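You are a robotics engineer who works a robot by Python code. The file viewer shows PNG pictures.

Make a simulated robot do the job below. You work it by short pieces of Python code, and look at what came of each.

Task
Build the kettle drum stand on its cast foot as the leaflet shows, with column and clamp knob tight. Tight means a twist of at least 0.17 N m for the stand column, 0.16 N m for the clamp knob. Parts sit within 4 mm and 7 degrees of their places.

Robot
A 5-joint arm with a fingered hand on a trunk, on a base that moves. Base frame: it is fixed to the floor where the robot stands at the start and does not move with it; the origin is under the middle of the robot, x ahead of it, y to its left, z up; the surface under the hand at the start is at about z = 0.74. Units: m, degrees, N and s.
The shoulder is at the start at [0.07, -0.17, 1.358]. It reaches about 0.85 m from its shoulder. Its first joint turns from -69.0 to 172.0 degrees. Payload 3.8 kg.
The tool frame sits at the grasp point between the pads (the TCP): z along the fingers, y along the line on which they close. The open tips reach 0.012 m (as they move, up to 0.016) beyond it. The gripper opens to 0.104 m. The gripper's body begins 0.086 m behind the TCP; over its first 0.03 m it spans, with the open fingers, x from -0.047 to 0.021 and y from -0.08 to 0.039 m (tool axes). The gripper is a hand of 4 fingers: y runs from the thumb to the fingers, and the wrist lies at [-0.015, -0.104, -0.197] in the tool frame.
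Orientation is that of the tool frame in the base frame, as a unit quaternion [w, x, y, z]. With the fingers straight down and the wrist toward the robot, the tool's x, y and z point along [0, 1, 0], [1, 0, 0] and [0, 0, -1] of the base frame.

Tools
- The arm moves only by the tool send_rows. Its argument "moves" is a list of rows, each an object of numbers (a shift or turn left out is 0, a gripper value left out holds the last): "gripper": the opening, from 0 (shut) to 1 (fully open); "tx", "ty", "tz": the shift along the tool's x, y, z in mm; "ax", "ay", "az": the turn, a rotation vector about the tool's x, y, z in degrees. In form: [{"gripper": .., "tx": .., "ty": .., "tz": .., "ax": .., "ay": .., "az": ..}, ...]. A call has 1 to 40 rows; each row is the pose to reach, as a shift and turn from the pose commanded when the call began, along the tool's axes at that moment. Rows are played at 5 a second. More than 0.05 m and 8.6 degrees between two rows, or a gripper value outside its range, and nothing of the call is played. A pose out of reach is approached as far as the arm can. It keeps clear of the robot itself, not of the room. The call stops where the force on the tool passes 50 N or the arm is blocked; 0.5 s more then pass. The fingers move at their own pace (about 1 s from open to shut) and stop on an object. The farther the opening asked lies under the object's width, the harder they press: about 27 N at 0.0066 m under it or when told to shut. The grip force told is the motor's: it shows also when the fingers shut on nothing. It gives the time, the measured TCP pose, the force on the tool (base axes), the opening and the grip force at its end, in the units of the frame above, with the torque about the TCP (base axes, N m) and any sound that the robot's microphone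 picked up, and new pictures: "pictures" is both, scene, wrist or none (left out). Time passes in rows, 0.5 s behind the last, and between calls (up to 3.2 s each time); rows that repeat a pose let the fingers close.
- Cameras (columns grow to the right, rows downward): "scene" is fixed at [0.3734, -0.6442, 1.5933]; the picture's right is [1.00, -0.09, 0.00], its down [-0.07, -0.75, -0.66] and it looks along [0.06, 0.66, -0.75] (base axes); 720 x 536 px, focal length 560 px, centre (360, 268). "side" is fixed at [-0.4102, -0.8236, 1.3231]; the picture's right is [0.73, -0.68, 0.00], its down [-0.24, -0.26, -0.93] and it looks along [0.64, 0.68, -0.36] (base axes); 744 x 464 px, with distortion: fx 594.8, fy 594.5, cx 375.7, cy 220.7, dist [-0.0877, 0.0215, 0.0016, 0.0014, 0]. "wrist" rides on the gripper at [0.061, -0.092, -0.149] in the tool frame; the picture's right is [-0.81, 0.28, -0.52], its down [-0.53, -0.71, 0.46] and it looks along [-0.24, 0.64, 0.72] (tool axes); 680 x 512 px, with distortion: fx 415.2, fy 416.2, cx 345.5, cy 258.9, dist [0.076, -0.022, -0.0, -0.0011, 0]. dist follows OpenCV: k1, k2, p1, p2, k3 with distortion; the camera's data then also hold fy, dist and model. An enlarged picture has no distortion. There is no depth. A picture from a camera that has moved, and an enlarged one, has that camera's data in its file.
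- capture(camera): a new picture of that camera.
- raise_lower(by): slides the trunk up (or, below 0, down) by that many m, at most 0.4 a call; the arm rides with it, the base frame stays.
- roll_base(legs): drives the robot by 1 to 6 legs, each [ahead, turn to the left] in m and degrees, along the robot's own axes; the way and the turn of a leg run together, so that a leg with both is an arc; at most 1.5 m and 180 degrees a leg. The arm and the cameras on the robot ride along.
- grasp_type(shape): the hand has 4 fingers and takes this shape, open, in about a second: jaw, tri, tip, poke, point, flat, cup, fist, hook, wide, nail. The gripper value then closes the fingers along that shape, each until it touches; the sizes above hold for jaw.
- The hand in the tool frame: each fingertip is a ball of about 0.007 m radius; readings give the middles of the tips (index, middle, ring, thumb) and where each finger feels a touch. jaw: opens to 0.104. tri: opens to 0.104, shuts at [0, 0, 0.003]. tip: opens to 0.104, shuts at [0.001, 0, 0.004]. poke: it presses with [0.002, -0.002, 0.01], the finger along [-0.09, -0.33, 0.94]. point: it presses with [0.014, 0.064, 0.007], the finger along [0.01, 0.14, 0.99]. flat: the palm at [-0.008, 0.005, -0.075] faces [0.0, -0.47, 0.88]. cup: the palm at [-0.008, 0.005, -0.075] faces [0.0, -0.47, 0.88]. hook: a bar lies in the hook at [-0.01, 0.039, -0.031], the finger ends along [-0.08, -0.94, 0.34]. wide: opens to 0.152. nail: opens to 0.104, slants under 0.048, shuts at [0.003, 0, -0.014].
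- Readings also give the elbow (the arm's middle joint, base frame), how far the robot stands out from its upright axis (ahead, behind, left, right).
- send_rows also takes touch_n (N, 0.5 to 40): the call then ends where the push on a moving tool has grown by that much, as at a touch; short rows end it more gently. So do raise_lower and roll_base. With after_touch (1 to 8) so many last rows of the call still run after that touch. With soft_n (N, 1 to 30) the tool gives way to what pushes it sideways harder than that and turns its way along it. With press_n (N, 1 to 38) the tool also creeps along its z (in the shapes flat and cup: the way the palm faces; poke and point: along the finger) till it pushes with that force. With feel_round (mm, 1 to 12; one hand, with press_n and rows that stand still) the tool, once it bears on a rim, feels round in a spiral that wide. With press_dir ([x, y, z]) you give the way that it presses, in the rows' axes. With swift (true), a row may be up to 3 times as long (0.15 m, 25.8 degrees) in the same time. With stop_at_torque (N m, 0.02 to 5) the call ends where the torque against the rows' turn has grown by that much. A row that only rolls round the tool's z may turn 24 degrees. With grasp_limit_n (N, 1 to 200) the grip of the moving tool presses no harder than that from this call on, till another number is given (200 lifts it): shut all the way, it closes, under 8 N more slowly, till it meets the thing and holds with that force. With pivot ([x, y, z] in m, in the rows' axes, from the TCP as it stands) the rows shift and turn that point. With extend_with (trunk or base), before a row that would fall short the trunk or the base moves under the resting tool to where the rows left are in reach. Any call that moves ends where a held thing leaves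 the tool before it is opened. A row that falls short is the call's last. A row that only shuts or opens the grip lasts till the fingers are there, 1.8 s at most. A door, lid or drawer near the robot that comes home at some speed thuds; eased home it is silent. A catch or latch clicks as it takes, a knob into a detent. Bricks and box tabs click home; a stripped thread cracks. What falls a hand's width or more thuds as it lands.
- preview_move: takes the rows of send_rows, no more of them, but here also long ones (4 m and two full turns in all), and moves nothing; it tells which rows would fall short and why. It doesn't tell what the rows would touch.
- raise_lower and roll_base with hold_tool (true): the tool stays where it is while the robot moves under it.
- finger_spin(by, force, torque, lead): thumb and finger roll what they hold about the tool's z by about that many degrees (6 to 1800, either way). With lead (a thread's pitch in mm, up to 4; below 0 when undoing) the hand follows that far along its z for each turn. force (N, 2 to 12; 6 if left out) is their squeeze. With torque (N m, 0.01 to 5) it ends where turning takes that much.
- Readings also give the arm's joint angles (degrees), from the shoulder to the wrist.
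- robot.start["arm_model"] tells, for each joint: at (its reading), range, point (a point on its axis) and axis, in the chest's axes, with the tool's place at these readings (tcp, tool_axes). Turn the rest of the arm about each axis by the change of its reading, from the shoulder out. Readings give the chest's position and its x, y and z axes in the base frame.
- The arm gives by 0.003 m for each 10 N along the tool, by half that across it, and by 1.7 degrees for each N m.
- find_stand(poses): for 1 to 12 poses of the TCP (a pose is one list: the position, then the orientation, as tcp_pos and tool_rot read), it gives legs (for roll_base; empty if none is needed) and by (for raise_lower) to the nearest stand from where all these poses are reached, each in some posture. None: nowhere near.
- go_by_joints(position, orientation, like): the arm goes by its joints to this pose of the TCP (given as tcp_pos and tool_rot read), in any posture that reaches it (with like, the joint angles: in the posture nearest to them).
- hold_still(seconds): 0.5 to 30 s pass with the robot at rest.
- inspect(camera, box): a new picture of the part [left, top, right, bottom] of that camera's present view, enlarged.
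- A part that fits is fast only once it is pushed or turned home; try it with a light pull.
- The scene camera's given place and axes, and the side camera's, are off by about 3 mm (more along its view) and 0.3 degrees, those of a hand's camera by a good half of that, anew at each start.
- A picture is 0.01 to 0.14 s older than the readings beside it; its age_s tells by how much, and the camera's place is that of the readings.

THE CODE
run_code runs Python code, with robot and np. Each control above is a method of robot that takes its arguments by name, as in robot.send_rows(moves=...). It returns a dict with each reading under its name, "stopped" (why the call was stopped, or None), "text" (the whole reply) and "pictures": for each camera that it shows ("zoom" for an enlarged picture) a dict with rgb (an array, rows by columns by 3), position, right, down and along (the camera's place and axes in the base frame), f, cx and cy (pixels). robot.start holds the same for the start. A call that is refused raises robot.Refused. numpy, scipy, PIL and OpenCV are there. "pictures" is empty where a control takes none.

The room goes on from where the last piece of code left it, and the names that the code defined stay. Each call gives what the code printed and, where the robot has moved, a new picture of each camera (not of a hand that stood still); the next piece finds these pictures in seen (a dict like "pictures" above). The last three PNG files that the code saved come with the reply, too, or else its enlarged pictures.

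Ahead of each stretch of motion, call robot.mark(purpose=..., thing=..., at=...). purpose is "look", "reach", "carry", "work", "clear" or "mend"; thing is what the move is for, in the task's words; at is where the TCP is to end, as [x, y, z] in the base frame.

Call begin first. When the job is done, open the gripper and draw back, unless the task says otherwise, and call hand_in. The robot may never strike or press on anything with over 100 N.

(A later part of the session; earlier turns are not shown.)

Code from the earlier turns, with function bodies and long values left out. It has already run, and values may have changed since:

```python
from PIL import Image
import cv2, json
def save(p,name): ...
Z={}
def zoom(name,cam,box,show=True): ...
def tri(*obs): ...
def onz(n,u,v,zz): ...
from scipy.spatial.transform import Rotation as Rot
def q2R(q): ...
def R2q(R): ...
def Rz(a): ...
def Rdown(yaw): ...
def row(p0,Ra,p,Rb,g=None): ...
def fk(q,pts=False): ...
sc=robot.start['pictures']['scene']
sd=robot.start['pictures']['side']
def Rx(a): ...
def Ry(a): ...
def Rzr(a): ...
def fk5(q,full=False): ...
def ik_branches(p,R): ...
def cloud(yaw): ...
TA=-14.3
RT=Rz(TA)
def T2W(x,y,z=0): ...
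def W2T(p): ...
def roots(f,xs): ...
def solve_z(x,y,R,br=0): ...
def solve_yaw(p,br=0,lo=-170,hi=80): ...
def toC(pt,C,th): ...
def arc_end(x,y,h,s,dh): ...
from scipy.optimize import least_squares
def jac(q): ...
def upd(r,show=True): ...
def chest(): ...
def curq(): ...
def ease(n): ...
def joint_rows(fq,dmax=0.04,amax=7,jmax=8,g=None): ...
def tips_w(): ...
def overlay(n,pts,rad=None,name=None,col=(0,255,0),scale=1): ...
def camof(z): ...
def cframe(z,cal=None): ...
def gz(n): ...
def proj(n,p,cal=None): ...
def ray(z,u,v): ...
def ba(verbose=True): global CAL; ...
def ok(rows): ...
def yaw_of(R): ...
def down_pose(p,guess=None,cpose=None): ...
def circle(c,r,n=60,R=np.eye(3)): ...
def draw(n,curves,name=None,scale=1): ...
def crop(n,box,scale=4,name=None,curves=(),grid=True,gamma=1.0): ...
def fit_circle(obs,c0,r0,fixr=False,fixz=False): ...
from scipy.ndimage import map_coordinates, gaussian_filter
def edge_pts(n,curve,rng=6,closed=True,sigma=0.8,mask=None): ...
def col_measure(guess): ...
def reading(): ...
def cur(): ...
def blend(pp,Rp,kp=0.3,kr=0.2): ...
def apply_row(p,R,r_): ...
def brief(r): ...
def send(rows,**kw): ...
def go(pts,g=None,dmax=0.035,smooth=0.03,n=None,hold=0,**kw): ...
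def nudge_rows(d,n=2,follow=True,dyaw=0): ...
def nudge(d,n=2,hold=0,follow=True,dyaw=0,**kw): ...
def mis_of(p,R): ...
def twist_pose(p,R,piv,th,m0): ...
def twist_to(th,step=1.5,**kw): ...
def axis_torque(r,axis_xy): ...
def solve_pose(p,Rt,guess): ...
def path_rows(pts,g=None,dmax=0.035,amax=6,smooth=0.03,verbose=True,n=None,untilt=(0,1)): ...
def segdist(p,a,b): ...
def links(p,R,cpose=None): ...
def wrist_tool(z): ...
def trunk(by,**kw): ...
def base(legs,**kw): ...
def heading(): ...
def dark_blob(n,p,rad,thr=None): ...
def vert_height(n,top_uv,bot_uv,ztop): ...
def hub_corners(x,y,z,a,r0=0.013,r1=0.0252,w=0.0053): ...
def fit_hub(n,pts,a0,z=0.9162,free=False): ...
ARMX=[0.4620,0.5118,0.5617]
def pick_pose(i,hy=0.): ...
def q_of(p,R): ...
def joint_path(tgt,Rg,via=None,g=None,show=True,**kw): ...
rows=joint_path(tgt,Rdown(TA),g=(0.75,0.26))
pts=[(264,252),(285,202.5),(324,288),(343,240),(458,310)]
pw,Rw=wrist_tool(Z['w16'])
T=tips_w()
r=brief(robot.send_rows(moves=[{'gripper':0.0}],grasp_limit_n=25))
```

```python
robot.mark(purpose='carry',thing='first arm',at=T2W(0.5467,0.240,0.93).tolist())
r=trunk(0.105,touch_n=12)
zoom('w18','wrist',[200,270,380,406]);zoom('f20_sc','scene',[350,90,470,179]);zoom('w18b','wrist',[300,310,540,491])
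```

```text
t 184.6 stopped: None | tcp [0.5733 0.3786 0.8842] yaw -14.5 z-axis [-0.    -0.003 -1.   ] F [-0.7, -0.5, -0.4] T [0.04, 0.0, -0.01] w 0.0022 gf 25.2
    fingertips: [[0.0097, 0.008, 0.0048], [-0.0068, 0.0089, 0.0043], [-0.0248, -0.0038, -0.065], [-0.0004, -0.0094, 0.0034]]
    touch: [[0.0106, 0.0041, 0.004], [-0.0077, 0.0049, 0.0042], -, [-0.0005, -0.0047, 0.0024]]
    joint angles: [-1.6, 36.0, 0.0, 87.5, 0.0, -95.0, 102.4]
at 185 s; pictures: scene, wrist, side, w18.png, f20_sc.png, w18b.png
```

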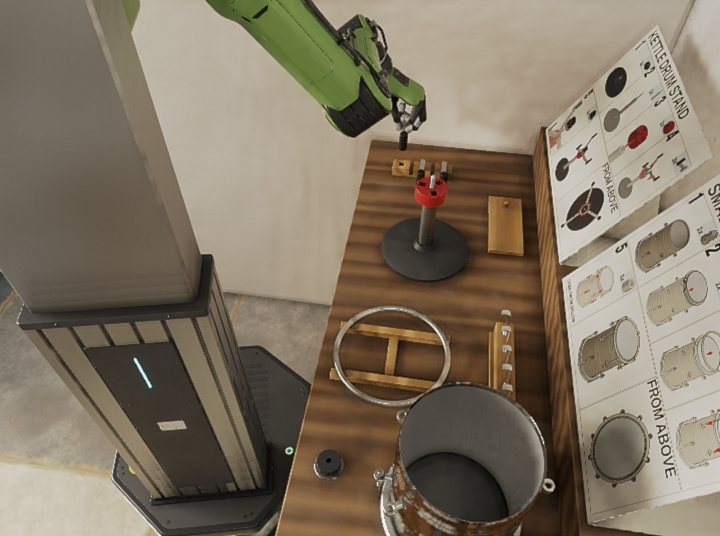

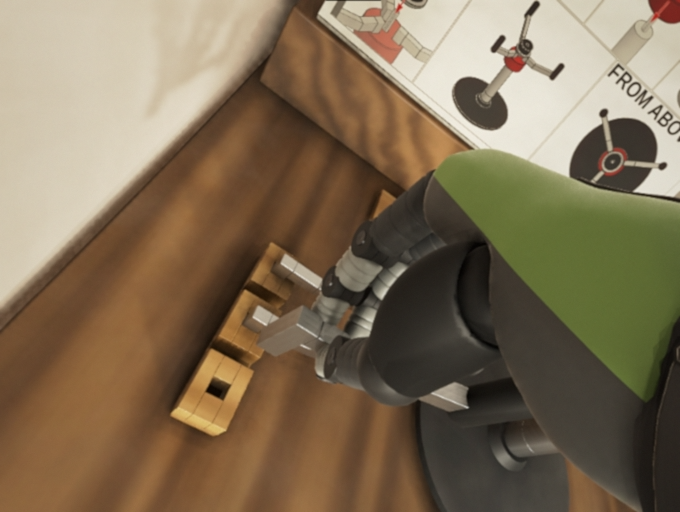

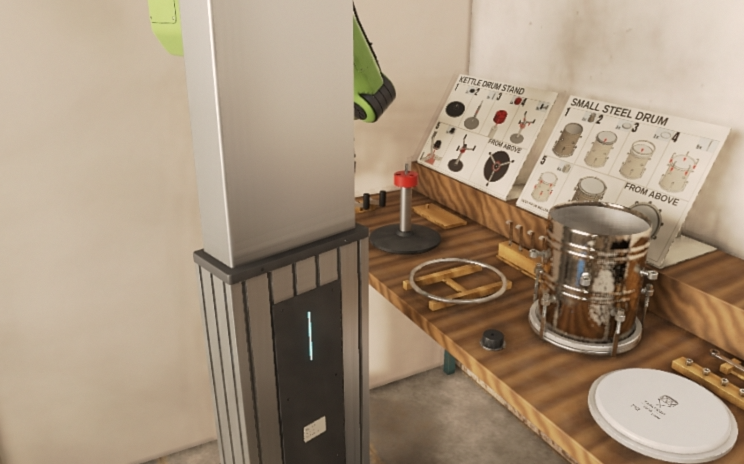

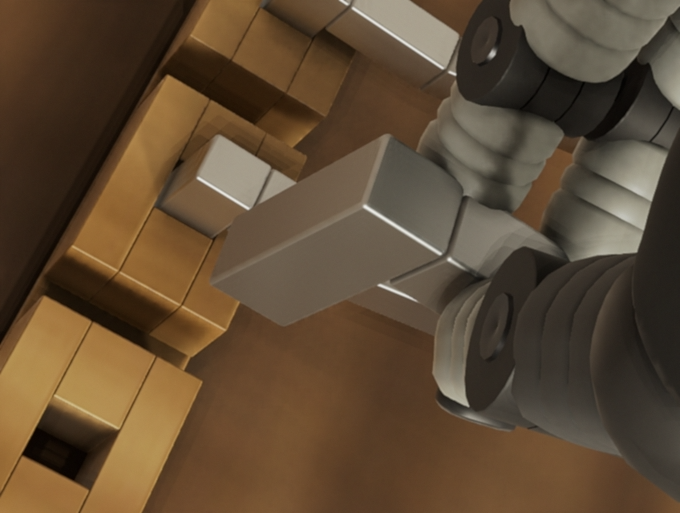

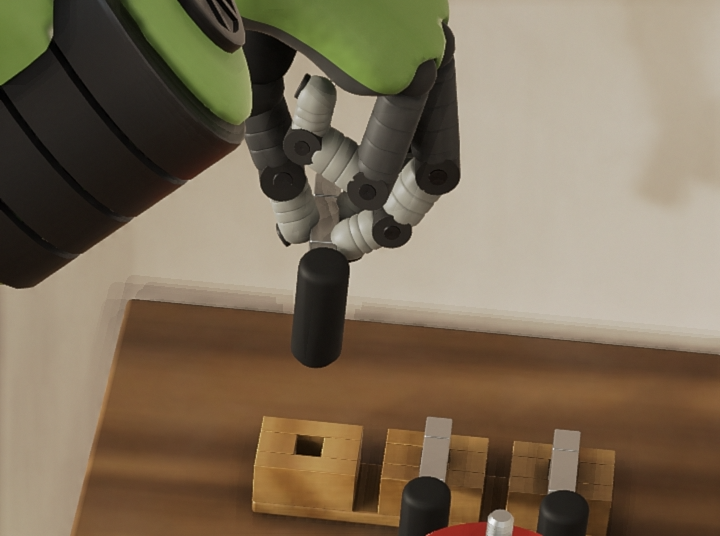

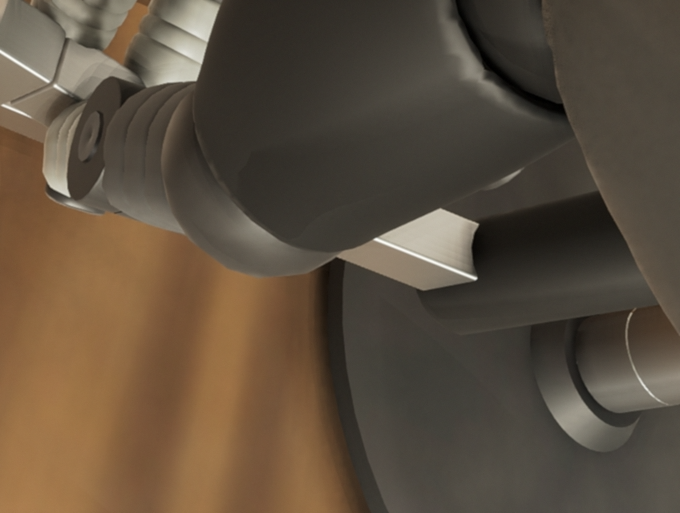

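```python
from scipy.spatial import ConvexHull
SH=dict(a=0.0057,w=0.0049,L=0.033,Xb=0.0285,sl=0.30,h=0.010,Xp=0.0918,zt=0.0427,zb=-0.003,r=0.0095,ft=0.003,fb=0.002)
def arm_pts(s):
    a,w,L,Xb,sl,h=[s[k] for k in ('a','w','L','Xb','sl','h')]
    Xj=s['Xp']-np.sqrt(s['r']**2-w*w)
    d={}
    # X outward, Z up; 'l' = the thumb's side = -Y
    for nm,y in (('l',-w),('r',w)):
        d['tb'+nm]=(-a,y,0);d['ts'+nm]=(a,y,0);d['bb'+nm]=(-a,y,-L);d['bs'+nm]=(a,y,-L);d['us'+nm]=(a,y,-h)
        d['tk'+nm]=(Xb,y,0);d['uk'+nm]=(Xb,y,-h);d['tj'+nm]=(Xj,y,sl*(Xj-Xb));d['uj'+nm]=(Xj,y,sl*(Xj-Xb)-h)
    return {k:np.array(v) for k,v in d.items()}
def post_pts(s):
    out=[]
    for t in np.linspace(0,np.pi/2,4):
        out.append(circle([s['Xp'],0,s['zt']-s['ft']+s['ft']*np.sin(t)],s['r']-s['ft']+s['ft']*np.cos(t),40))
        out.append(circle([s['Xp'],0,s['zb']+s['fb']-s['fb']*np.sin(t)],s['r']-s['fb']+s['fb']*np.cos(t),40))
    return np.vstack(out)
def poseR(v): return Rz(v[3])@Ry(np.radians(v[4]))@Rx(np.radians(v[5]))   # heading, sag (post down +), roll
def hull_d(U,pts):
    eq=ConvexHull(U).equations; return (pts@eq[:,:2].T+eq[:,2]).max(1)
def post_edges(n,v,s,rng=5,minc=2.0):
    z=gz(n);U=proj(z,post_pts(s)@poseR(v).T+v[:3]);Hh=U[ConvexHull(U).vertices];Hh=np.vstack([Hh,Hh[:1]])
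    Ls=np.r_[0,np.cumsum(np.linalg.norm(np.diff(Hh,axis=0),axis=1))];t=np.linspace(0,Ls[-1],70,endpoint=False)
    Q=np.c_[np.interp(t,Ls,Hh[:,0]),np.interp(t,Ls,Hh[:,1])];T=np.roll(Q,-1,0)-np.roll(Q,1,0);T/=np.linalg.norm(T,axis=1)[:,None];N=np.c_[T[:,1],-T[:,0]]
    g=gaussian_filter(z['rgb'][...,0].astype(float),0.7);ss=np.arange(-rng,rng+.01,0.25);out=[]
    for q,nn in zip(Q,N):
        xy=q+ss[:,None]*nn
        if xy.min()<1 or xy[:,0].max()>g.shape[1]-2 or xy[:,1].max()>g.shape[0]-2: continue
        pr=map_coordinates(g,[xy[:,1],xy[:,0]],order=1);gr=np.gradient(pr,0.25);j=np.argmax(gr)
        if gr[j]>minc and 0<j<len(ss)-1 and pr[:j+1].min()<75: out.append(xy[j])
    return np.array(out).reshape(-1,2)
def arm_res(v,s,views,dcam=None):
    A=arm_pts(s);R=poseR(v);out=[];PP=None
    for i,(n,f) in enumerate(views.items()):
        z=gz(n);o=v[:3]+(dcam.get(n,0) if dcam else 0);w=np.linalg.norm(o-z['position'])/z['f']*1000
        k=1/max(0.7*w,0.08)*w
        for nm,u in f.get('pts',{}).items(): out.append((proj(z,R@A[nm]+o)-u)*k)
        for (n1,n2),u in f.get('lines',[]):
            a,b=proj(z,R@A[n1]+o),proj(z,R@A[n2]+o);t=(b-a)/np.linalg.norm(b-a);d=np.array(u)-a;out.append([(d[0]*t[1]-d[1]*t[0])*k])
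        if len(f.get('post',[])):
            if PP is None: PP=post_pts(s)@R.T
            out.append(hull_d(proj(z,PP+o),np.array(f['post']))*k*0.6)
    return np.concatenate(out)
def show_arm(n,v,s,box=None,scale=2,dcam=None,name=None):
    A=arm_pts(s);R=poseR(v);z=gz(n);o=v[:3]+(dcam.get(n,0) if dcam else 0)
    box=box or [0,0,z['rgb'].shape[1],z['rgb'].shape[0]]
    im=crop(n,box,scale,name=False,gamma=0.75);f=lambda U:(((U-box[:2]+0.5)*scale-0.5)*16).astype(np.int32)
    for sd_ in 'lr':
        cv2.polylines(im,[f(proj(z,np.array([R@A[k+sd_]+o for k in ('tj','tk','ts','tb','bb','bs','us','uk','uj')])))],False,(0,255,0),1,cv2.LINE_AA,4)
    for k in ('tb','ts','tk','bb'): cv2.polylines(im,[f(proj(z,np.array([R@A[k+'l']+o,R@A[k+'r']+o])))],False,(0,255,0),1,cv2.LINE_AA,4)
    U=proj(z,post_pts(s)@R.T+o);cv2.polylines(im,[f(U[ConvexHull(U).vertices])],True,(0,255,0),1,cv2.LINE_AA,4)
    if name is not False: Image.fromarray(im).save((name or n)+'_a.png')
    return im
va=[np.r_[T2W(ARMX[i],0.527,0.780),TA-90,1.0,0.0] for i in range(3)]
show_arm('w9_arms',va[2],SH,[280,40,680,440]);show_arm('arms_sd',va[0],SH,[210,170,370,300],5);show_arm('arms_sc',va[0],SH,[150,150,270,350],4)
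```

```text
at 185 s; pictures: w9_arms_a.png, arms_sd_a.png, arms_sc_a.png
```

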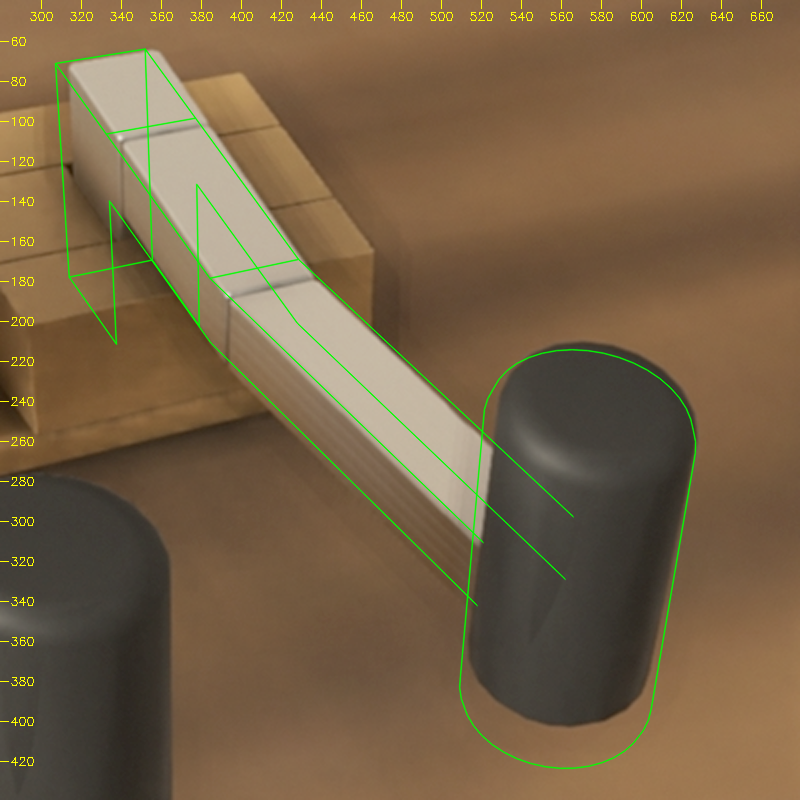

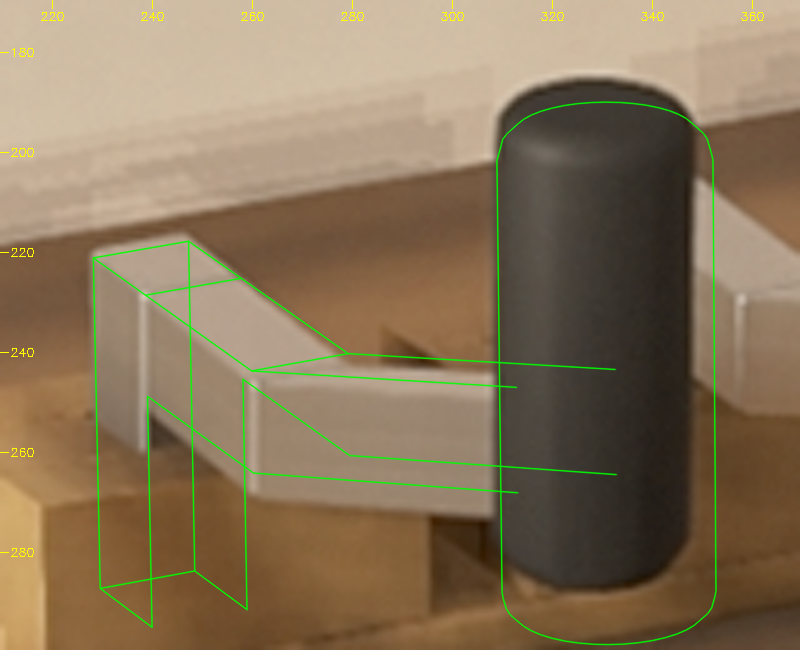

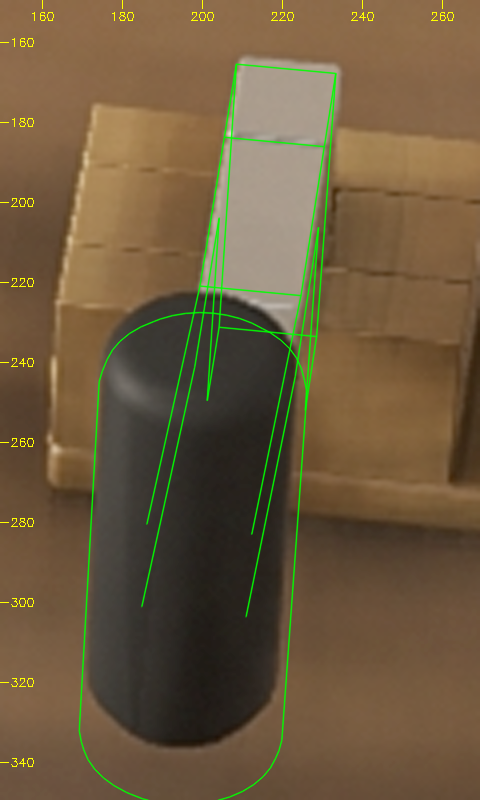

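```python
SH.update(zb=0.0035,zt=0.0445,r=0.009,Xb=0.030,h=0.011,sl=0.27,Xp=0.0915)
V=[
 {'arms_sc':dict(pts={'tbl':(209.3,163.8),'tbr':(234.6,165.7),'tsl':(206.7,183.8),'tsr':(232.2,185.3)}),
  'arms_sd':dict(pts={'tbl':(228,219.5),'tbr':(246.5,216.3),'tsl':(238.3,228),'tkl':(260,245),'ukl':(260.3,268.3)},lines=[(('ukl','ujl'),(307,272.8)),(('tkl','tjl'),(307,248))]),
  'w16':dict(pts={'tbl':(263,251.5),'tbr':(285,202),'tsl':(324,288),'tsr':(343,240)},lines=[(('tsl','tkl'),(394,332)),(('usl','ukl'),(360,347))])},
 {'arms_sc':dict(pts={'tbl':(336,177),'tbr':(361.7,178.7)}),'arms_sd':{},
  'w1_arms':dict(pts={'tbl':(139.5,65.5),'tbr':(191.5,70),'tsl':(150,105),'tsr':(202,111),'tkl':(172,189),'tkr':(224,193)}),
  'w9_arms':dict(pts={'tbl':(58.5,113),'tbr':(111.5,105),'tsl':(86,155),'tsr':(137.5,147),'tkl':(141,243),'tkr':(192.5,233)})},
 {'arms_sc':dict(pts={'tbl':(464.5,189),'tbr':(490,191)}),'arms_sd':{},
  'w1_arms':dict(pts={'tbl':(385,94),'tbr':(431.5,98),'tsl':(397,131),'tsr':(442,137),'tkl':(421,210),'tkr':(465,214)}),
  'w9_arms':dict(pts={'tbl':(314,72),'tbr':(359,64.5),'tsl':(339.5,110),'tsr':(383.5,102),'tkl':(394,188.5),'tkr':(437.5,179.5)},lines=[(('tkl','tjl'),(518,311)),(('tkr','tjr'),(524,262))])},
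 {'w18':dict(pts={'tbl':(364.5,205),'tbr':(387.5,133),'tsl':(446,255),'tsr':(465,197),'bbl':(212,283),'bsl':(284,326),'usl':(391,282)}),
  'w18b':dict(pts={'tjl':(477.5,279.5)},lines=[(('tkl','tjl'),(376,239)),(('ukl','ujl'),(345,260)),(('ukl','ujl'),(415,288)),(('tkr','tjr'),(445,210))]),
  'f20_sc':{}}]
p,R=cur()
va=[np.r_[T2W(ARMX[i],0.527,0.780),TA-90,0.5,0.0] for i in range(3)]+[np.r_[T2W(0.462,0.527,0.887),TA-89,5,0]]
KEYS=['a','w','L','Xb','sl','h','Xp','zt','zb','r','ft','fb']
WG={'w16':0,'w1_arms':1,'w9_arms':2,'w18':3,'w18b':3}
x=np.r_[np.concatenate(va),[SH[k] for k in KEYS],np.zeros(12)]
scale=np.r_[np.tile([.001,.001,.001,1,1,1],4),[.001]*4,0.02,[.001]*7,[.001]*12]
def unpack(x):
    return x[:24].reshape(4,6),dict(zip(KEYS,x[24:36])),{n:x[36+3*i:39+3*i] for n,i in WG.items()}
def allres(x):
    vs,s,dc=unpack(x)
    return np.r_[np.concatenate([arm_res(vs[i],s,V[i],dc) for i in range(4)]),x[36:]/0.001,(x[34]-0.003)/0.001,(x[35]-0.002)/0.001]
for it,rng in enumerate((9,6,3)):
    vs,s,dc=unpack(x)
    for i in range(4):
        for n in V[i]:
            if n in('w16','w18'): continue
            vv=vs[i].copy();vv[:3]+=dc.get(n,0)
            V[i][n]['post']=post_edges(n,vv,s,rng,minc=1.5) if n!='w18b' else [(470,333),(520,325),(560,319),(520,210),(580,196)]
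    so=least_squares(lambda y:allres(y*scale),x/scale,loss='soft_l1',max_nfev=25);x=so.x*scale
vs,SH,dc=unpack(x)
print({k:round(v,4) for k,v in SH.items()});print(dc)
for v in vs: print(W2T(v[:3]),(v[3]-TA).round(2),v[4:].round(2))
print(np.sqrt(np.mean(so.fun**2)))
show_arm('w18',vs[3],SH,[180,100,600,360],2,dc);show_arm('w18b',vs[3],SH,[300,150,680,360],2,dc);show_arm('f20_sc',vs[3],SH,[260,150,400,380],3,dc)
```

```text
{'a': np.float64(0.0058), 'w': np.float64(0.0048), 'L': np.float64(0.0327), 'Xb': np.float64(0.0296), 'sl': np.float64(0.3535), 'h': np.float64(0.0109), 'Xp': np.float64(0.0896), 'zt': np.float64(0.0492), 'zb': np.float64(0.0051), 'r': np.float64(0.0089), 'ft': np.float64(0.0035), 'fb': np.float64(0.0034)}
{'w16': array([ 0.    , -0.0009, -0.0015]), 'w1_arms': array([-0.0002, -0.0004, -0.0001]), 'w9_arms': array([ 0.0008, -0.0008, -0.0005]), 'w18': array([ 0.0001, -0.0006, -0.0019]), 'w18b': array([ 0.0001, -0.0006, -0.0019])}
[0.4622 0.5277 0.7802] -90.39 [3.77 0.08]
[0.5121 0.5274 0.7798] -90.31 [3.65 0.28]
[0.5621 0.5272 0.7799] -90.33 [3.69 0.27]
[0.4627 0.5263 0.8858] -87.05 [ 9.15 -1.35]
0.8304010198008693
at 185 s; pictures: w18_a.png, w18b_a.png, f20_sc_a.png
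```

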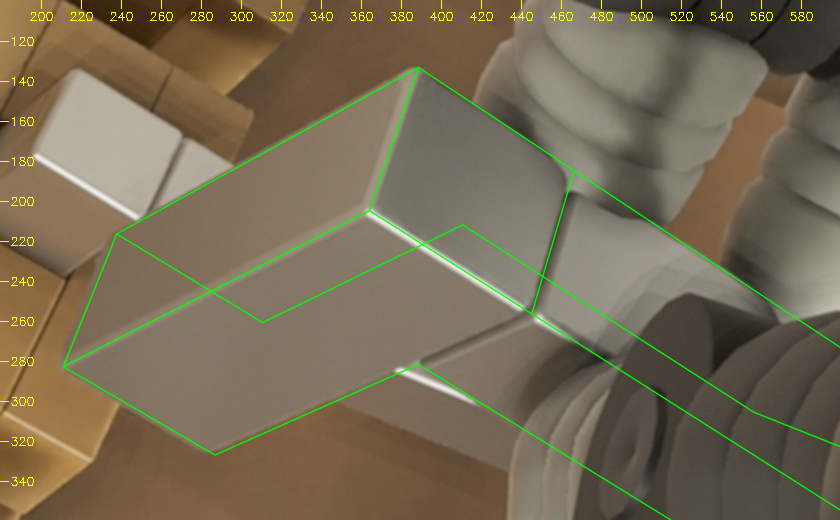

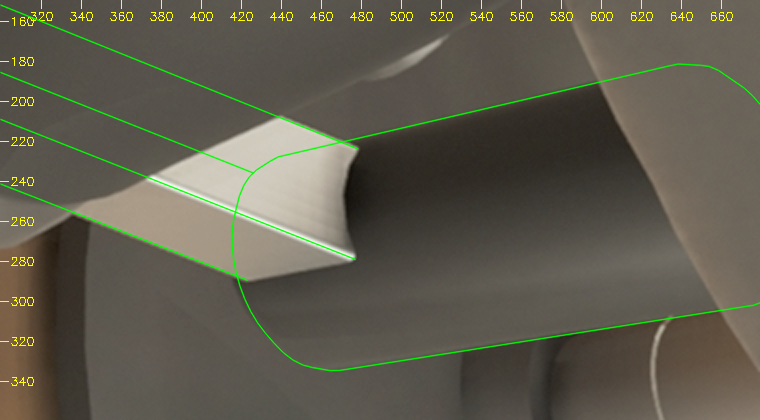

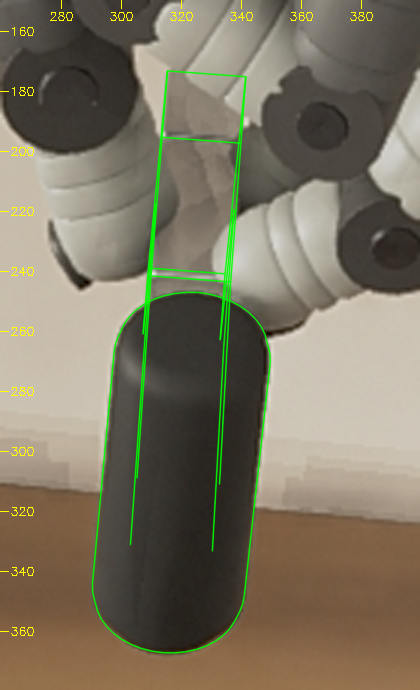

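```python
HUBZ=0.9162
def in_hand(v):
    p,R=cur(); return R.T@(v[:3]-p),R.T@poseR(v)
def hand_for(IH,o,Ra):
    Rh=Ra@IH[1].T; return o-Rh@IH[0],Rh
def seat_pose(hubxy,ang,dz,sag=0.8):
    """arm pose with the peg's lower end over the socket, dz above the hub's top"""
    Ra=poseR([0,0,0,ang,sag,0]);b=np.r_[hubxy,HUBZ+dz]+Rz(ang)@np.array([0.0189,0,0])
    return b-Ra@np.array([0,0,-SH['L']]),Ra
def chest_z_for(p,R,head,cxy):
    c=Rz(-head)@(p-np.r_[cxy,0]); return [(round(p[2]-z,4),q) for z,q in solve_z(c[0],c[1],Rz(-head)@R)]
IH=in_hand(vs[3]);print(IH[0])
HUBXY=np.array([0.5875,0.1353]);SOCK=-74.5+TA
ph,Rh=hand_for(IH,*seat_pose(HUBXY,SOCK,0.0));print(W2T(ph),yaw_of(Rh)-TA,Rh[:,2])
cp,cR=chest()
for th in (65,70,75,80,85,90):
    sol=chest_z_for(ph,Rh,th+TA,cp[:2])
    if sol:
        cpose=(np.r_[cp[:2],sol[0][0]],Rz(th+TA));s_,e_,w_,c_=links(ph,Rh,cpose)
        m=[ik_branches(cpose[1].T@(ph+[0,0,dz]-cpose[0]),cpose[1].T@Rh)[0][1] for dz in (-0.018,)]
        print(th,sol,'elbow',W2T(e_),'mis after 18mm',m,'side px',proj(sd,e_).round(0),'scene px',proj(sc,e_).round(0))
    else: print(th,None)
```

```text
[ 0.0184  0.0009 -0.0014]
[0.5441 0.2394 0.9501] 12.389895301575551 [ 0.0251 -0.146  -0.989 ]
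65 None
70 [(np.float64(1.3171), array([  -9.,   39.,  132., -111.,   65.]))] elbow [ 0.4466 -0.0403  1.0523] mis after 18mm [np.float64(-2.416564980387136)] side px [457. 152.] scene px [359. 255.]
75 [(np.float64(1.3771), array([ -20.,   42.,  125., -100.,   77.]))] elbow [ 0.4545 -0.0548  1.1313] mis after 18mm [np.float64(-2.7351512412468604)] side px [468. 109.] scene px [364. 220.]
80 [(np.float64(1.4191), array([-27.,  45., 120., -92.,  87.]))] elbow [ 0.4665 -0.0499  1.1921] mis after 18mm [np.float64(-2.705391035593322)] side px [473.  73.] scene px [375. 179.]
85 [(np.float64(1.4521), array([-34.,  46., 115., -85.,  95.]))] elbow [ 0.4768 -0.0355  1.2408] mis after 18mm [np.float64(-2.642495143056626)] side px [474.  43.] scene px [387. 136.]
90 [(np.float64(1.4791), array([-39.,  47., 110., -80., 103.]))] elbow [ 0.4841 -0.0161  1.2803] mis after 18mm [np.float64(-2.5785127640012933)] side px [472.  19.] scene px [398.  94.]
at 185 s; pictures: none, as the robot has not moved
```

```python
def carry_to_hub(IH,hubxy,sock,th,clear=0.038):
    cp,cR=chest()
    ph,Rh=hand_for(IH,*seat_pose(hubxy,sock,0.0))
    cz=chest_z_for(ph,Rh,th+TA,cp[:2])[0][0]
    rel=Rz(-(th+TA))@(ph-np.r_[cp[:2],cz]);Rrel=Rz(-(th+TA))@Rh
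    by=cz+clear-cp[2];print('trunk by',by)
    if by>0.004: trunk(by)
    cp,cR=chest()
    rows=joint_path(cp+cR@rel,cR@Rrel,show=False,dmax=0.03,jmax=6)
    r=send(rows)
    if r and not r['stopped'] and r['grip_width']>0.0005:
        r=base([[0,th+TA-heading()]])
    return cz
CZ=carry_to_hub(IH,HUBXY,SOCK,75)
def shots():
    zoom('i_w','wrist',[190,265,390,416],False);zoom('i_wb','wrist',[300,310,540,491],False);zoom('i_sc','scene',[380,130,500,219],False);zoom('i_sd','side',[350,115,474,192],False)
shots()
def pred_arm(IH):
    p,R=cur();o=p+R@IH[0];Ra=R@IH[1];e=Rot.from_matrix(Ra).as_euler('ZYX',degrees=True);return np.r_[o,e]
v=pred_arm(IH);print(v)
show_arm('i_w',v,SH,None,1);show_arm('i_sc',v,SH,None,1);show_arm('i_sd',v,SH,None,1)
```

```text
trunk by 0.016599999999999948
t 185.6 stopped: None | tcp [0.5738 0.3768 0.9006] yaw -14.5 z-axis [-0.    -0.003 -1.   ] F [0.2, 0.5, 0.1] T [0.02, 0.0, 0.0] w 0.0021 gf 24.9
    fingertips: [[0.0102, 0.0079, 0.0043], [-0.0074, 0.0085, 0.004], [-0.0248, -0.0038, -0.065], [0.001, -0.0096, 0.0023]]
    touch: [[0.0101, 0.0052, 0.0035], [-0.0086, 0.0048, 0.0031], -, [0.0007, -0.0046, 0.0025]]
    joint angles: [-1.7, 36.0, 0.0, 87.3, 0.0, -94.7, 102.5]
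t 187.8 stopped: None | tcp [0.4823 0.3382 0.9898] yaw 27.2 z-axis [ 0.088 -0.117 -0.989] F [-0.2, -0.4, -0.7] T [0.0, 0.03, 0.02] w 0.0007 gf 25.3
    fingertips: [[0.0101, 0.0118, 0.0051], [-0.01, -0.0051, -0.0033], [-0.0248, -0.0038, -0.065], [0.0, -0.0008, 0.0016]]
    touch: [[0.0082, 0.0094, 0.0045], -, -, [-0.0004, 0.0006, 0.0002]]
    joint angles: [-19.5, 42.2, 0.0, 125.3, 0.0, -99.6, 76.8]
t 189.8 stopped: None | tcp [0.5868 0.0976 0.9895] yaw -1.8 z-axis [ 0.023 -0.144 -0.989] F [0.3, -0.3, -0.9] T [0.02, 0.0, -0.02] w 0.0 gf 25.4
    fingertips: [[0.0125, 0.0112, 0.0048], [-0.01, -0.0051, -0.0033], [-0.0248, -0.0038, -0.065], [0.0002, -0.0019, 0.0023]]
    touch: [[0.0095, 0.0095, 0.0035], -, -, [0.0012, -0.0001, 0.0006]]
    joint angles: [-19.4, 42.3, 0.0, 125.2, 0.0, -99.5, 76.7]
chest [0.0731 0.0185 1.4162] heading(table) 74.91259526738123
[  0.5882   0.1159   0.9882 -88.8387   0.8424  -0.0971]
at 190 s; pictures: scene, wrist, side, i_w_a.png, i_sc_a.png, i_sd_a.png
```

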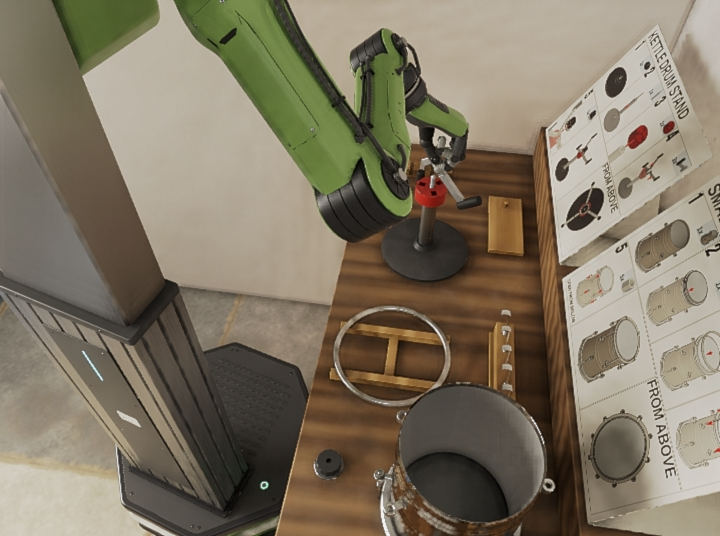

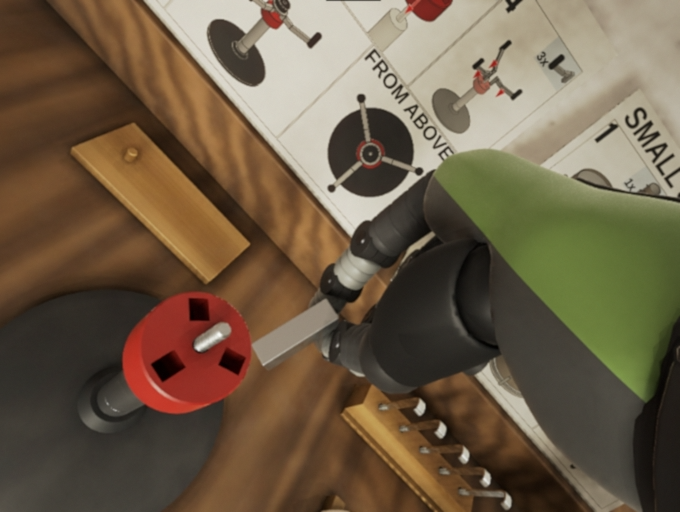

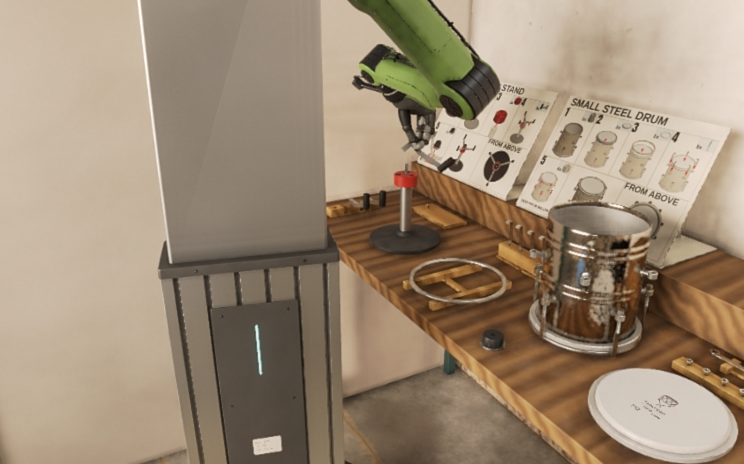

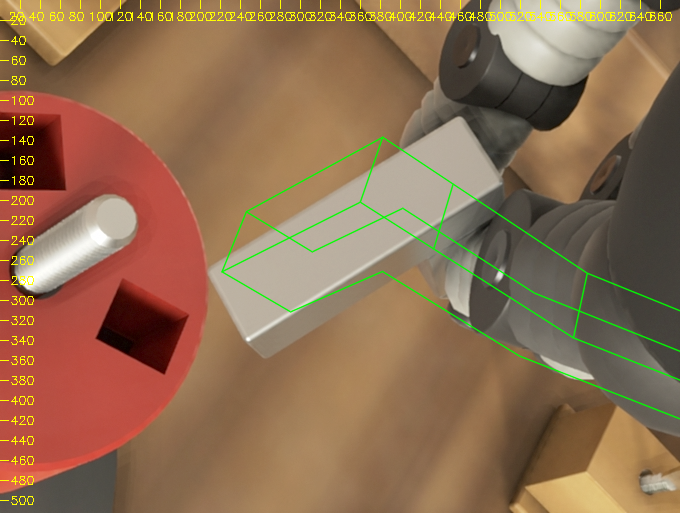

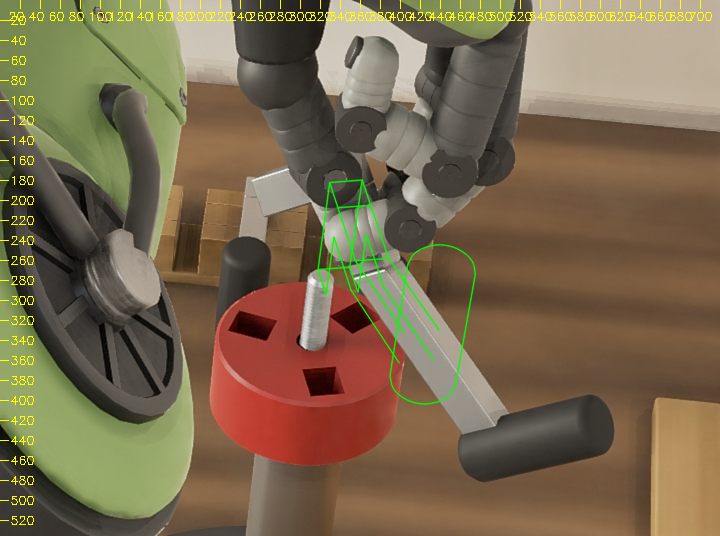

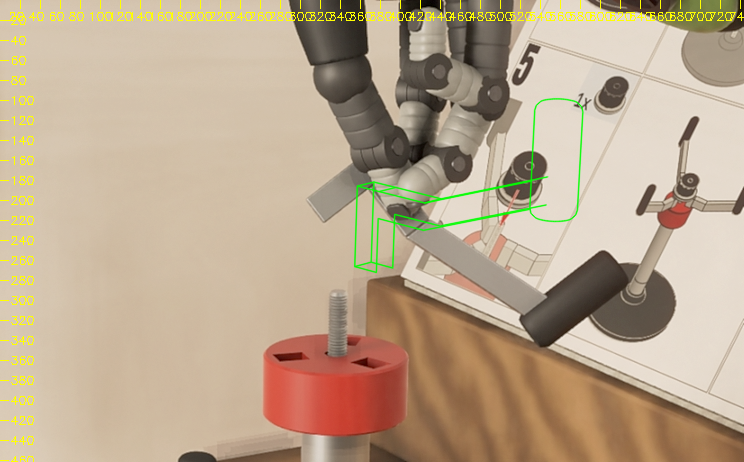

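```python
Vh={'i_w':dict(pts={'tbr':(460,116),'tbl':(501,183),'bbr':(207,270),'bbl':(248,339),'bsl':(265,358)}),
    'i_sc':dict(pts={'bbl':(251,178)}),'i_sd':dict(pts={'bsl':(323,223)})}
best=None
for roll in (55,-55):
    v0=np.r_[0.585,0.112,0.99,-70,25,roll]
    Vh['i_sc']['post']=[(590,395),(614,425),(603,446),(483,481),(459,450),(466,432),(540,466),(520,413)]
    Vh['i_sd']['post']=[(607,250),(626,274),(543,347),(520,322),(590,310),(565,280)]
    Vh['i_sc']['pts']={};Vh['i_sd']['pts']={}
    sc_=np.array([.001,.001,.001,1,1,1])
    so=least_squares(lambda y:arm_res(y*sc_,SH,Vh),v0/sc_,loss='soft_l1')
    print(W2T(so.x[:3]*.001),so.x[3]-TA,so.x[4:],so.cost)
    if best is None or so.cost<best[0]: best=(so.cost,so.x*sc_)
vh=best[1];Ra=poseR(vh);print('X',RT.T@Ra[:,0],'Z',RT.T@Ra[:,2]);IHm=in_hand(vh);print(IHm)
show_arm('i_sc',vh,SH,None,1);show_arm('i_sd',vh,SH,None,1)
# map of the table from the first scene picture
xs=np.arange(0.33,0.80,0.0007);ys=np.arange(0.66,-0.12,-0.0007)
G=np.stack(np.meshgrid(xs,ys),-1);Pw=np.concatenate([G,np.full(G.shape[:2]+(1,),0.739)],-1)@RT.T
z=dict(seen['scene']);U=proj(z,Pw).astype(np.float32);im=cv2.remap(z['rgb'],U[...,0],U[...,1],cv2.INTER_CUBIC)
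for x_ in np.arange(0.35,0.8,0.05):
    X=int((x_-0.33)/0.0007);cv2.line(im,(X,0),(X,im.shape[0]),(255,255,0));cv2.putText(im,f'{x_:.2f}',(X+2,12),0,0.4,(255,255,0))
for y_ in np.arange(-0.1,0.66,0.05):
    Y=int((0.66-y_)/0.0007);cv2.line(im,(0,Y),(im.shape[1],Y),(255,255,0));cv2.putText(im,f'{y_:.2f}',(2,Y-2),0,0.4,(255,255,0))
Image.fromarray(im).save('top.png')
```

```text
[0.543  0.2559 0.9999] -48.19497529674685 [ 50.3634 -24.7105] 24.347647799995528
[0.543  0.2559 0.9999] -48.19497533050634 [ 50.3634 -24.7105] 24.34764779999585
X [ 0.4252 -0.4755 -0.7701] Z [ 0.778  -0.2428  0.5795]
(array([ 0.0147,  0.0025, -0.0126]), array([[-0.4372,  0.7605, -0.4801],
       [ 0.2916,  0.6249,  0.7242],
       [ 0.8508,  0.1766, -0.4949]]))
at 190 s; pictures: i_sc_a.png, i_sd_a.png, top.png
```

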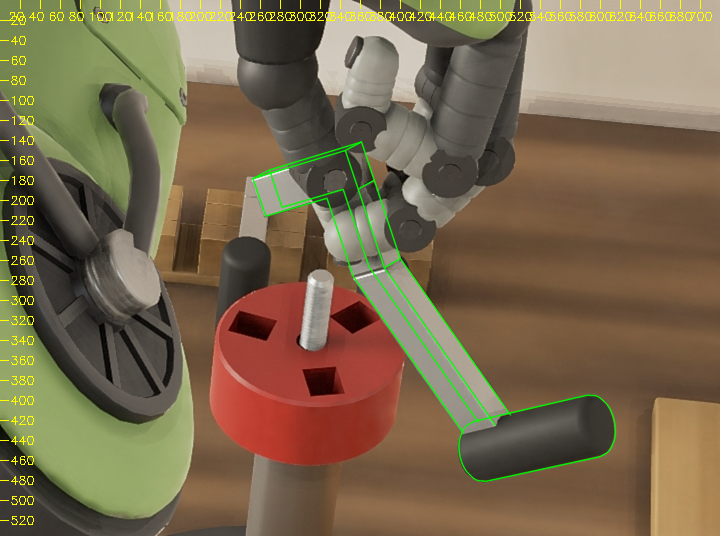

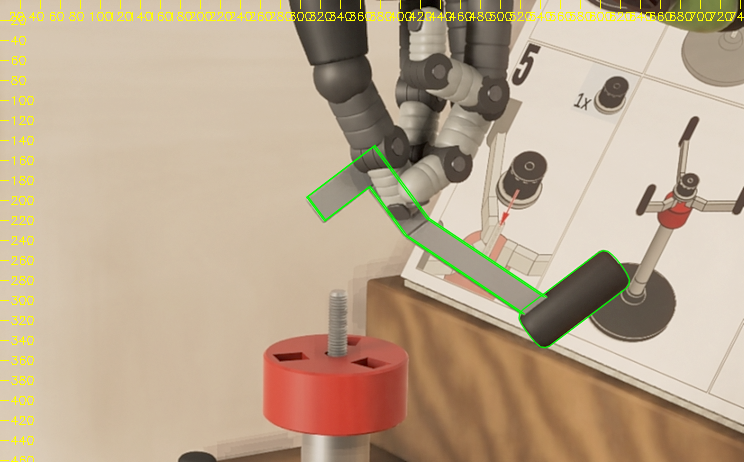

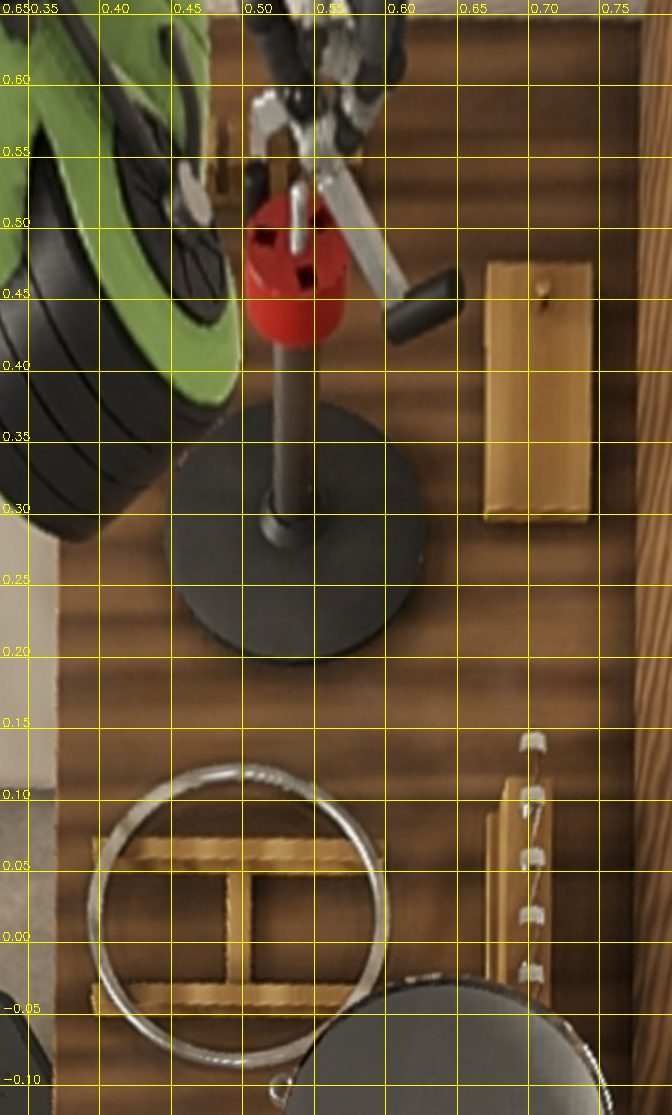

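```python
p,R=cur();cp,cR=chest()
Yh=Ra[:,1]*[1,1,0];Yh/=np.linalg.norm(Yh);axl=np.cross([0,0,1.],-Yh)   # leaning the top toward -Y
HUBP=np.r_[HUBXY,0.903]
def cloud_arm(o,Rm): return np.vstack([np.array(list(arm_pts(SH).values())),post_pts(SH)[::5]])@Rm.T+o
for lean in (0,30,40):
  for dy in (0,-15,15):
    Rg=Rz(dy)@Rot.from_rotvec(axl*np.radians(lean)).as_matrix()@R
    g=T2W(0.635,0.195,0.772);Rm=Rg@IHm[1]
    for th in (75,60,45):
        sol=chest_z_for(g,Rg,th+TA,cp[:2])
        for cz,q in sol:
            s_,e_,w_,c_=links(g,Rg,(np.r_[cp[:2],cz],Rz(th+TA)))
            print('lean',lean,'dy',dy,'th',th,'cz',cz,q,'E',W2T(e_).round(2),'W',W2T(w_).round(2),'cam-hub',round(np.linalg.norm(c_-HUBP),3),'Yz',Rm[2,1].round(2),'Xdir',round(np.degrees(np.arctan2(Rm[1,1],Rm[0,1]))-90-TA),'low',round(cloud_arm(Rg@IHm[0],Rm)[:,2].min(),3))
print('drum',W2T(onz('sc',475,450,0.96)),W2T(onz('sc',470,383,0.96)))
```

```text
lean 0 dy 0 th 75 cz 1.317 [-23.  44.  96. -67.  80.] E [ 0.46 -0.07  1.08] W [0.52 0.18 0.97] cam-hub 0.025 Yz -0.27 Xdir -29 low -0.061
lean 0 dy 0 th 60 cz 1.2 [ -4.  36. 112. -89.  54.] E [ 0.42 -0.08  0.92] W [0.52 0.18 0.97] cam-hub 0.025 Yz -0.27 Xdir -29 low -0.061
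lean 0 dy -15 th 75 cz 1.312 [-18.  41.  94. -79.  87.] E [ 0.45 -0.05  1.06] W [0.53 0.21 0.97] cam-hub 0.01 Yz -0.27 Xdir -44 low -0.061
lean 0 dy -15 th 60 cz 1.109 [   7.   38.  119. -114.   59.] E [ 0.46 -0.04  0.85] W [0.53 0.21 0.97] cam-hub 0.01 Yz -0.27 Xdir -44 low -0.061
lean 0 dy 15 th 75 cz 1.329 [-27.  45.  94. -53.  71.] E [ 0.46 -0.08  1.1 ] W [0.53 0.16 0.97] cam-hub 0.058 Yz -0.27 Xdir -14 low -0.061
lean 0 dy 15 th 60 cz 1.288 [ -9.  32.  99. -63.  43.] E [ 0.4  -0.09  1.  ] W [0.53 0.16 0.97] cam-hub 0.058 Yz -0.27 Xdir -14 low -0.061
lean 0 dy 15 th 45 cz 1.1 [ 16.  18. 118. -99.  16.] E [ 0.39 -0.03  0.8 ] W [0.53 0.16 0.97] cam-hub 0.058 Yz -0.27 Xdir -14 low -0.061
lean 30 dy 0 th 45 cz 1.003 [ 11.  28. 135. -91.  49.] E [ 0.41 -0.09  0.71] W [0.48 0.11 0.91] cam-hub 0.094 Yz 0.25 Xdir -29 low -0.056
lean 30 dy -15 th 60 cz 1.01 [  -5.   56.  140. -105.   91.] E [ 0.5  -0.12  0.82] W [0.46 0.15 0.91] cam-hub 0.061 Yz 0.25 Xdir -44 low -0.056
lean 40 dy 0 th 45 cz 0.976 [  7.  33. 138. -84.  60.] E [ 0.41 -0.12  0.7 ] W [0.47 0.09 0.88] cam-hub 0.115 Yz 0.42 Xdir -29 low -0.051
drum [ 0.6162 -0.2448  0.96  ] [ 0.6086 -0.1556  0.96  ]
at 190 s; pictures: none, as the robot has not moved
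```

```python
for dy in (-10,-20):
  for lean in (0,-10):
    Rg=Rz(dy)@Rot.from_rotvec(axl*np.radians(lean)).as_matrix()@R
    g=T2W(0.412,0.425,0.772);Rm=Rg@IHm[1]
    for th in (100,105,110,115,120):
        for cz,q in chest_z_for(g,Rg,th+TA,cp[:2]):
            s_,e_,w_,c_=links(g,Rg,(np.r_[cp[:2],cz],Rz(th+TA)))
            A=cloud_arm(g+Rg@IHm[0],Rm);lo=A[np.argmin(A[:,2])]
            print('lean',lean,'dy',dy,'th',th,'cz',cz,q,'E',W2T(e_).round(2),'W',W2T(w_).round(2),'cam',W2T(c_).round(2),'Yz',Rm[2,1].round(2),'Xdir',round(np.degrees(np.arctan2(Rm[1,1],Rm[0,1]))-90-TA),'low',W2T(lo).round(3))
print(curq(),cp)
```

```text
lean 0 dy -10 th 105 cz 1.249 [ -12.   36.  109. -114.  102.] E [0.41 0.17 0.97] W [0.3  0.43 0.97] cam [0.31 0.5  0.91] Yz -0.27 Xdir -39 low [0.451 0.386 0.711]
lean 0 dy -10 th 110 cz 1.321 [ -16.   34.   97. -101.  109.] E [0.4  0.18 1.04] W [0.3  0.43 0.97] cam [0.31 0.5  0.91] Yz -0.27 Xdir -39 low [0.451 0.386 0.711]
lean 0 dy -10 th 115 cz 1.38 [-18.  32.  84. -90. 114.] E [0.38 0.19 1.1 ] W [0.3  0.43 0.97] cam [0.31 0.5  0.91] Yz -0.27 Xdir -39 low [0.451 0.386 0.711]
lean 0 dy -10 th 120 cz 1.432 [-17.  30.  70. -79. 117.] E [0.36 0.22 1.14] W [0.3  0.43 0.97] cam [0.31 0.5  0.91] Yz -0.27 Xdir -39 low [0.451 0.386 0.711]
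lean -10 dy -10 th 105 cz 1.343 [  -6.   29.   86. -100.   95.] E [0.37 0.19 1.05] W [0.32 0.46 0.97] cam [0.33 0.52 0.91] Yz -0.43 Xdir -39 low [0.448 0.383 0.712]
lean -10 dy -10 th 110 cz 1.417 [ -5.  27.  68. -85.  99.] E [0.35 0.21 1.11] W [0.32 0.46 0.97] cam [0.33 0.52 0.91] Yz -0.43 Xdir -39 low [0.448 0.383 0.712]
lean -10 dy -10 th 115 cz 1.475 [ -2.  26.  48. -71. 102.] E [0.32 0.25 1.17] W [0.32 0.46 0.97] cam [0.33 0.52 0.91] Yz -0.43 Xdir -39 low [0.448 0.383 0.712]
lean -10 dy -10 th 120 cz 1.511 [  6.  26.  23. -55. 103.] E [0.27 0.31 1.21] W [0.32 0.46 0.97] cam [0.33 0.52 0.91] Yz -0.43 Xdir -39 low [0.448 0.383 0.712]
lean 0 dy -20 th 110 cz 1.351 [ -11.   31.   87. -100.  114.] E [0.37 0.19 1.06] W [0.3  0.45 0.97] cam [0.33 0.52 0.91] Yz -0.27 Xdir -49 low [0.444 0.379 0.711]
lean 0 dy -20 th 115 cz 1.417 [-11.  29.  71. -87. 118.] E [0.35 0.22 1.12] W [0.3  0.45 0.97] cam [0.33 0.52 0.91] Yz -0.27 Xdir -49 low [0.444 0.379 0.711]
lean 0 dy -20 th 120 cz 1.471 [ -7.  27.  52. -74. 121.] E [0.32 0.25 1.17] W [0.3  0.45 0.97] cam [0.33 0.52 0.91] Yz -0.27 Xdir -49 low [0.444 0.379 0.711]
lean -10 dy -20 th 105 cz 1.382 [ -1.  26.  73. -96. 102.] E [0.35 0.21 1.08] W [0.33 0.48 0.97] cam [0.35 0.53 0.91] Yz -0.43 Xdir -49 low [0.44  0.378 0.712]
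lean -10 dy -20 th 110 cz 1.455 [  3.  25.  50. -79. 105.] E [0.32 0.25 1.15] W [0.33 0.48 0.97] cam [0.35 0.53 0.91] Yz -0.43 Xdir -49 low [0.44  0.378 0.712]
[-19.4  42.3 125.2 -99.5  76.7] [0.0731 0.0185 1.4162]
at 190 s; pictures: none, as the robot has not moved
```

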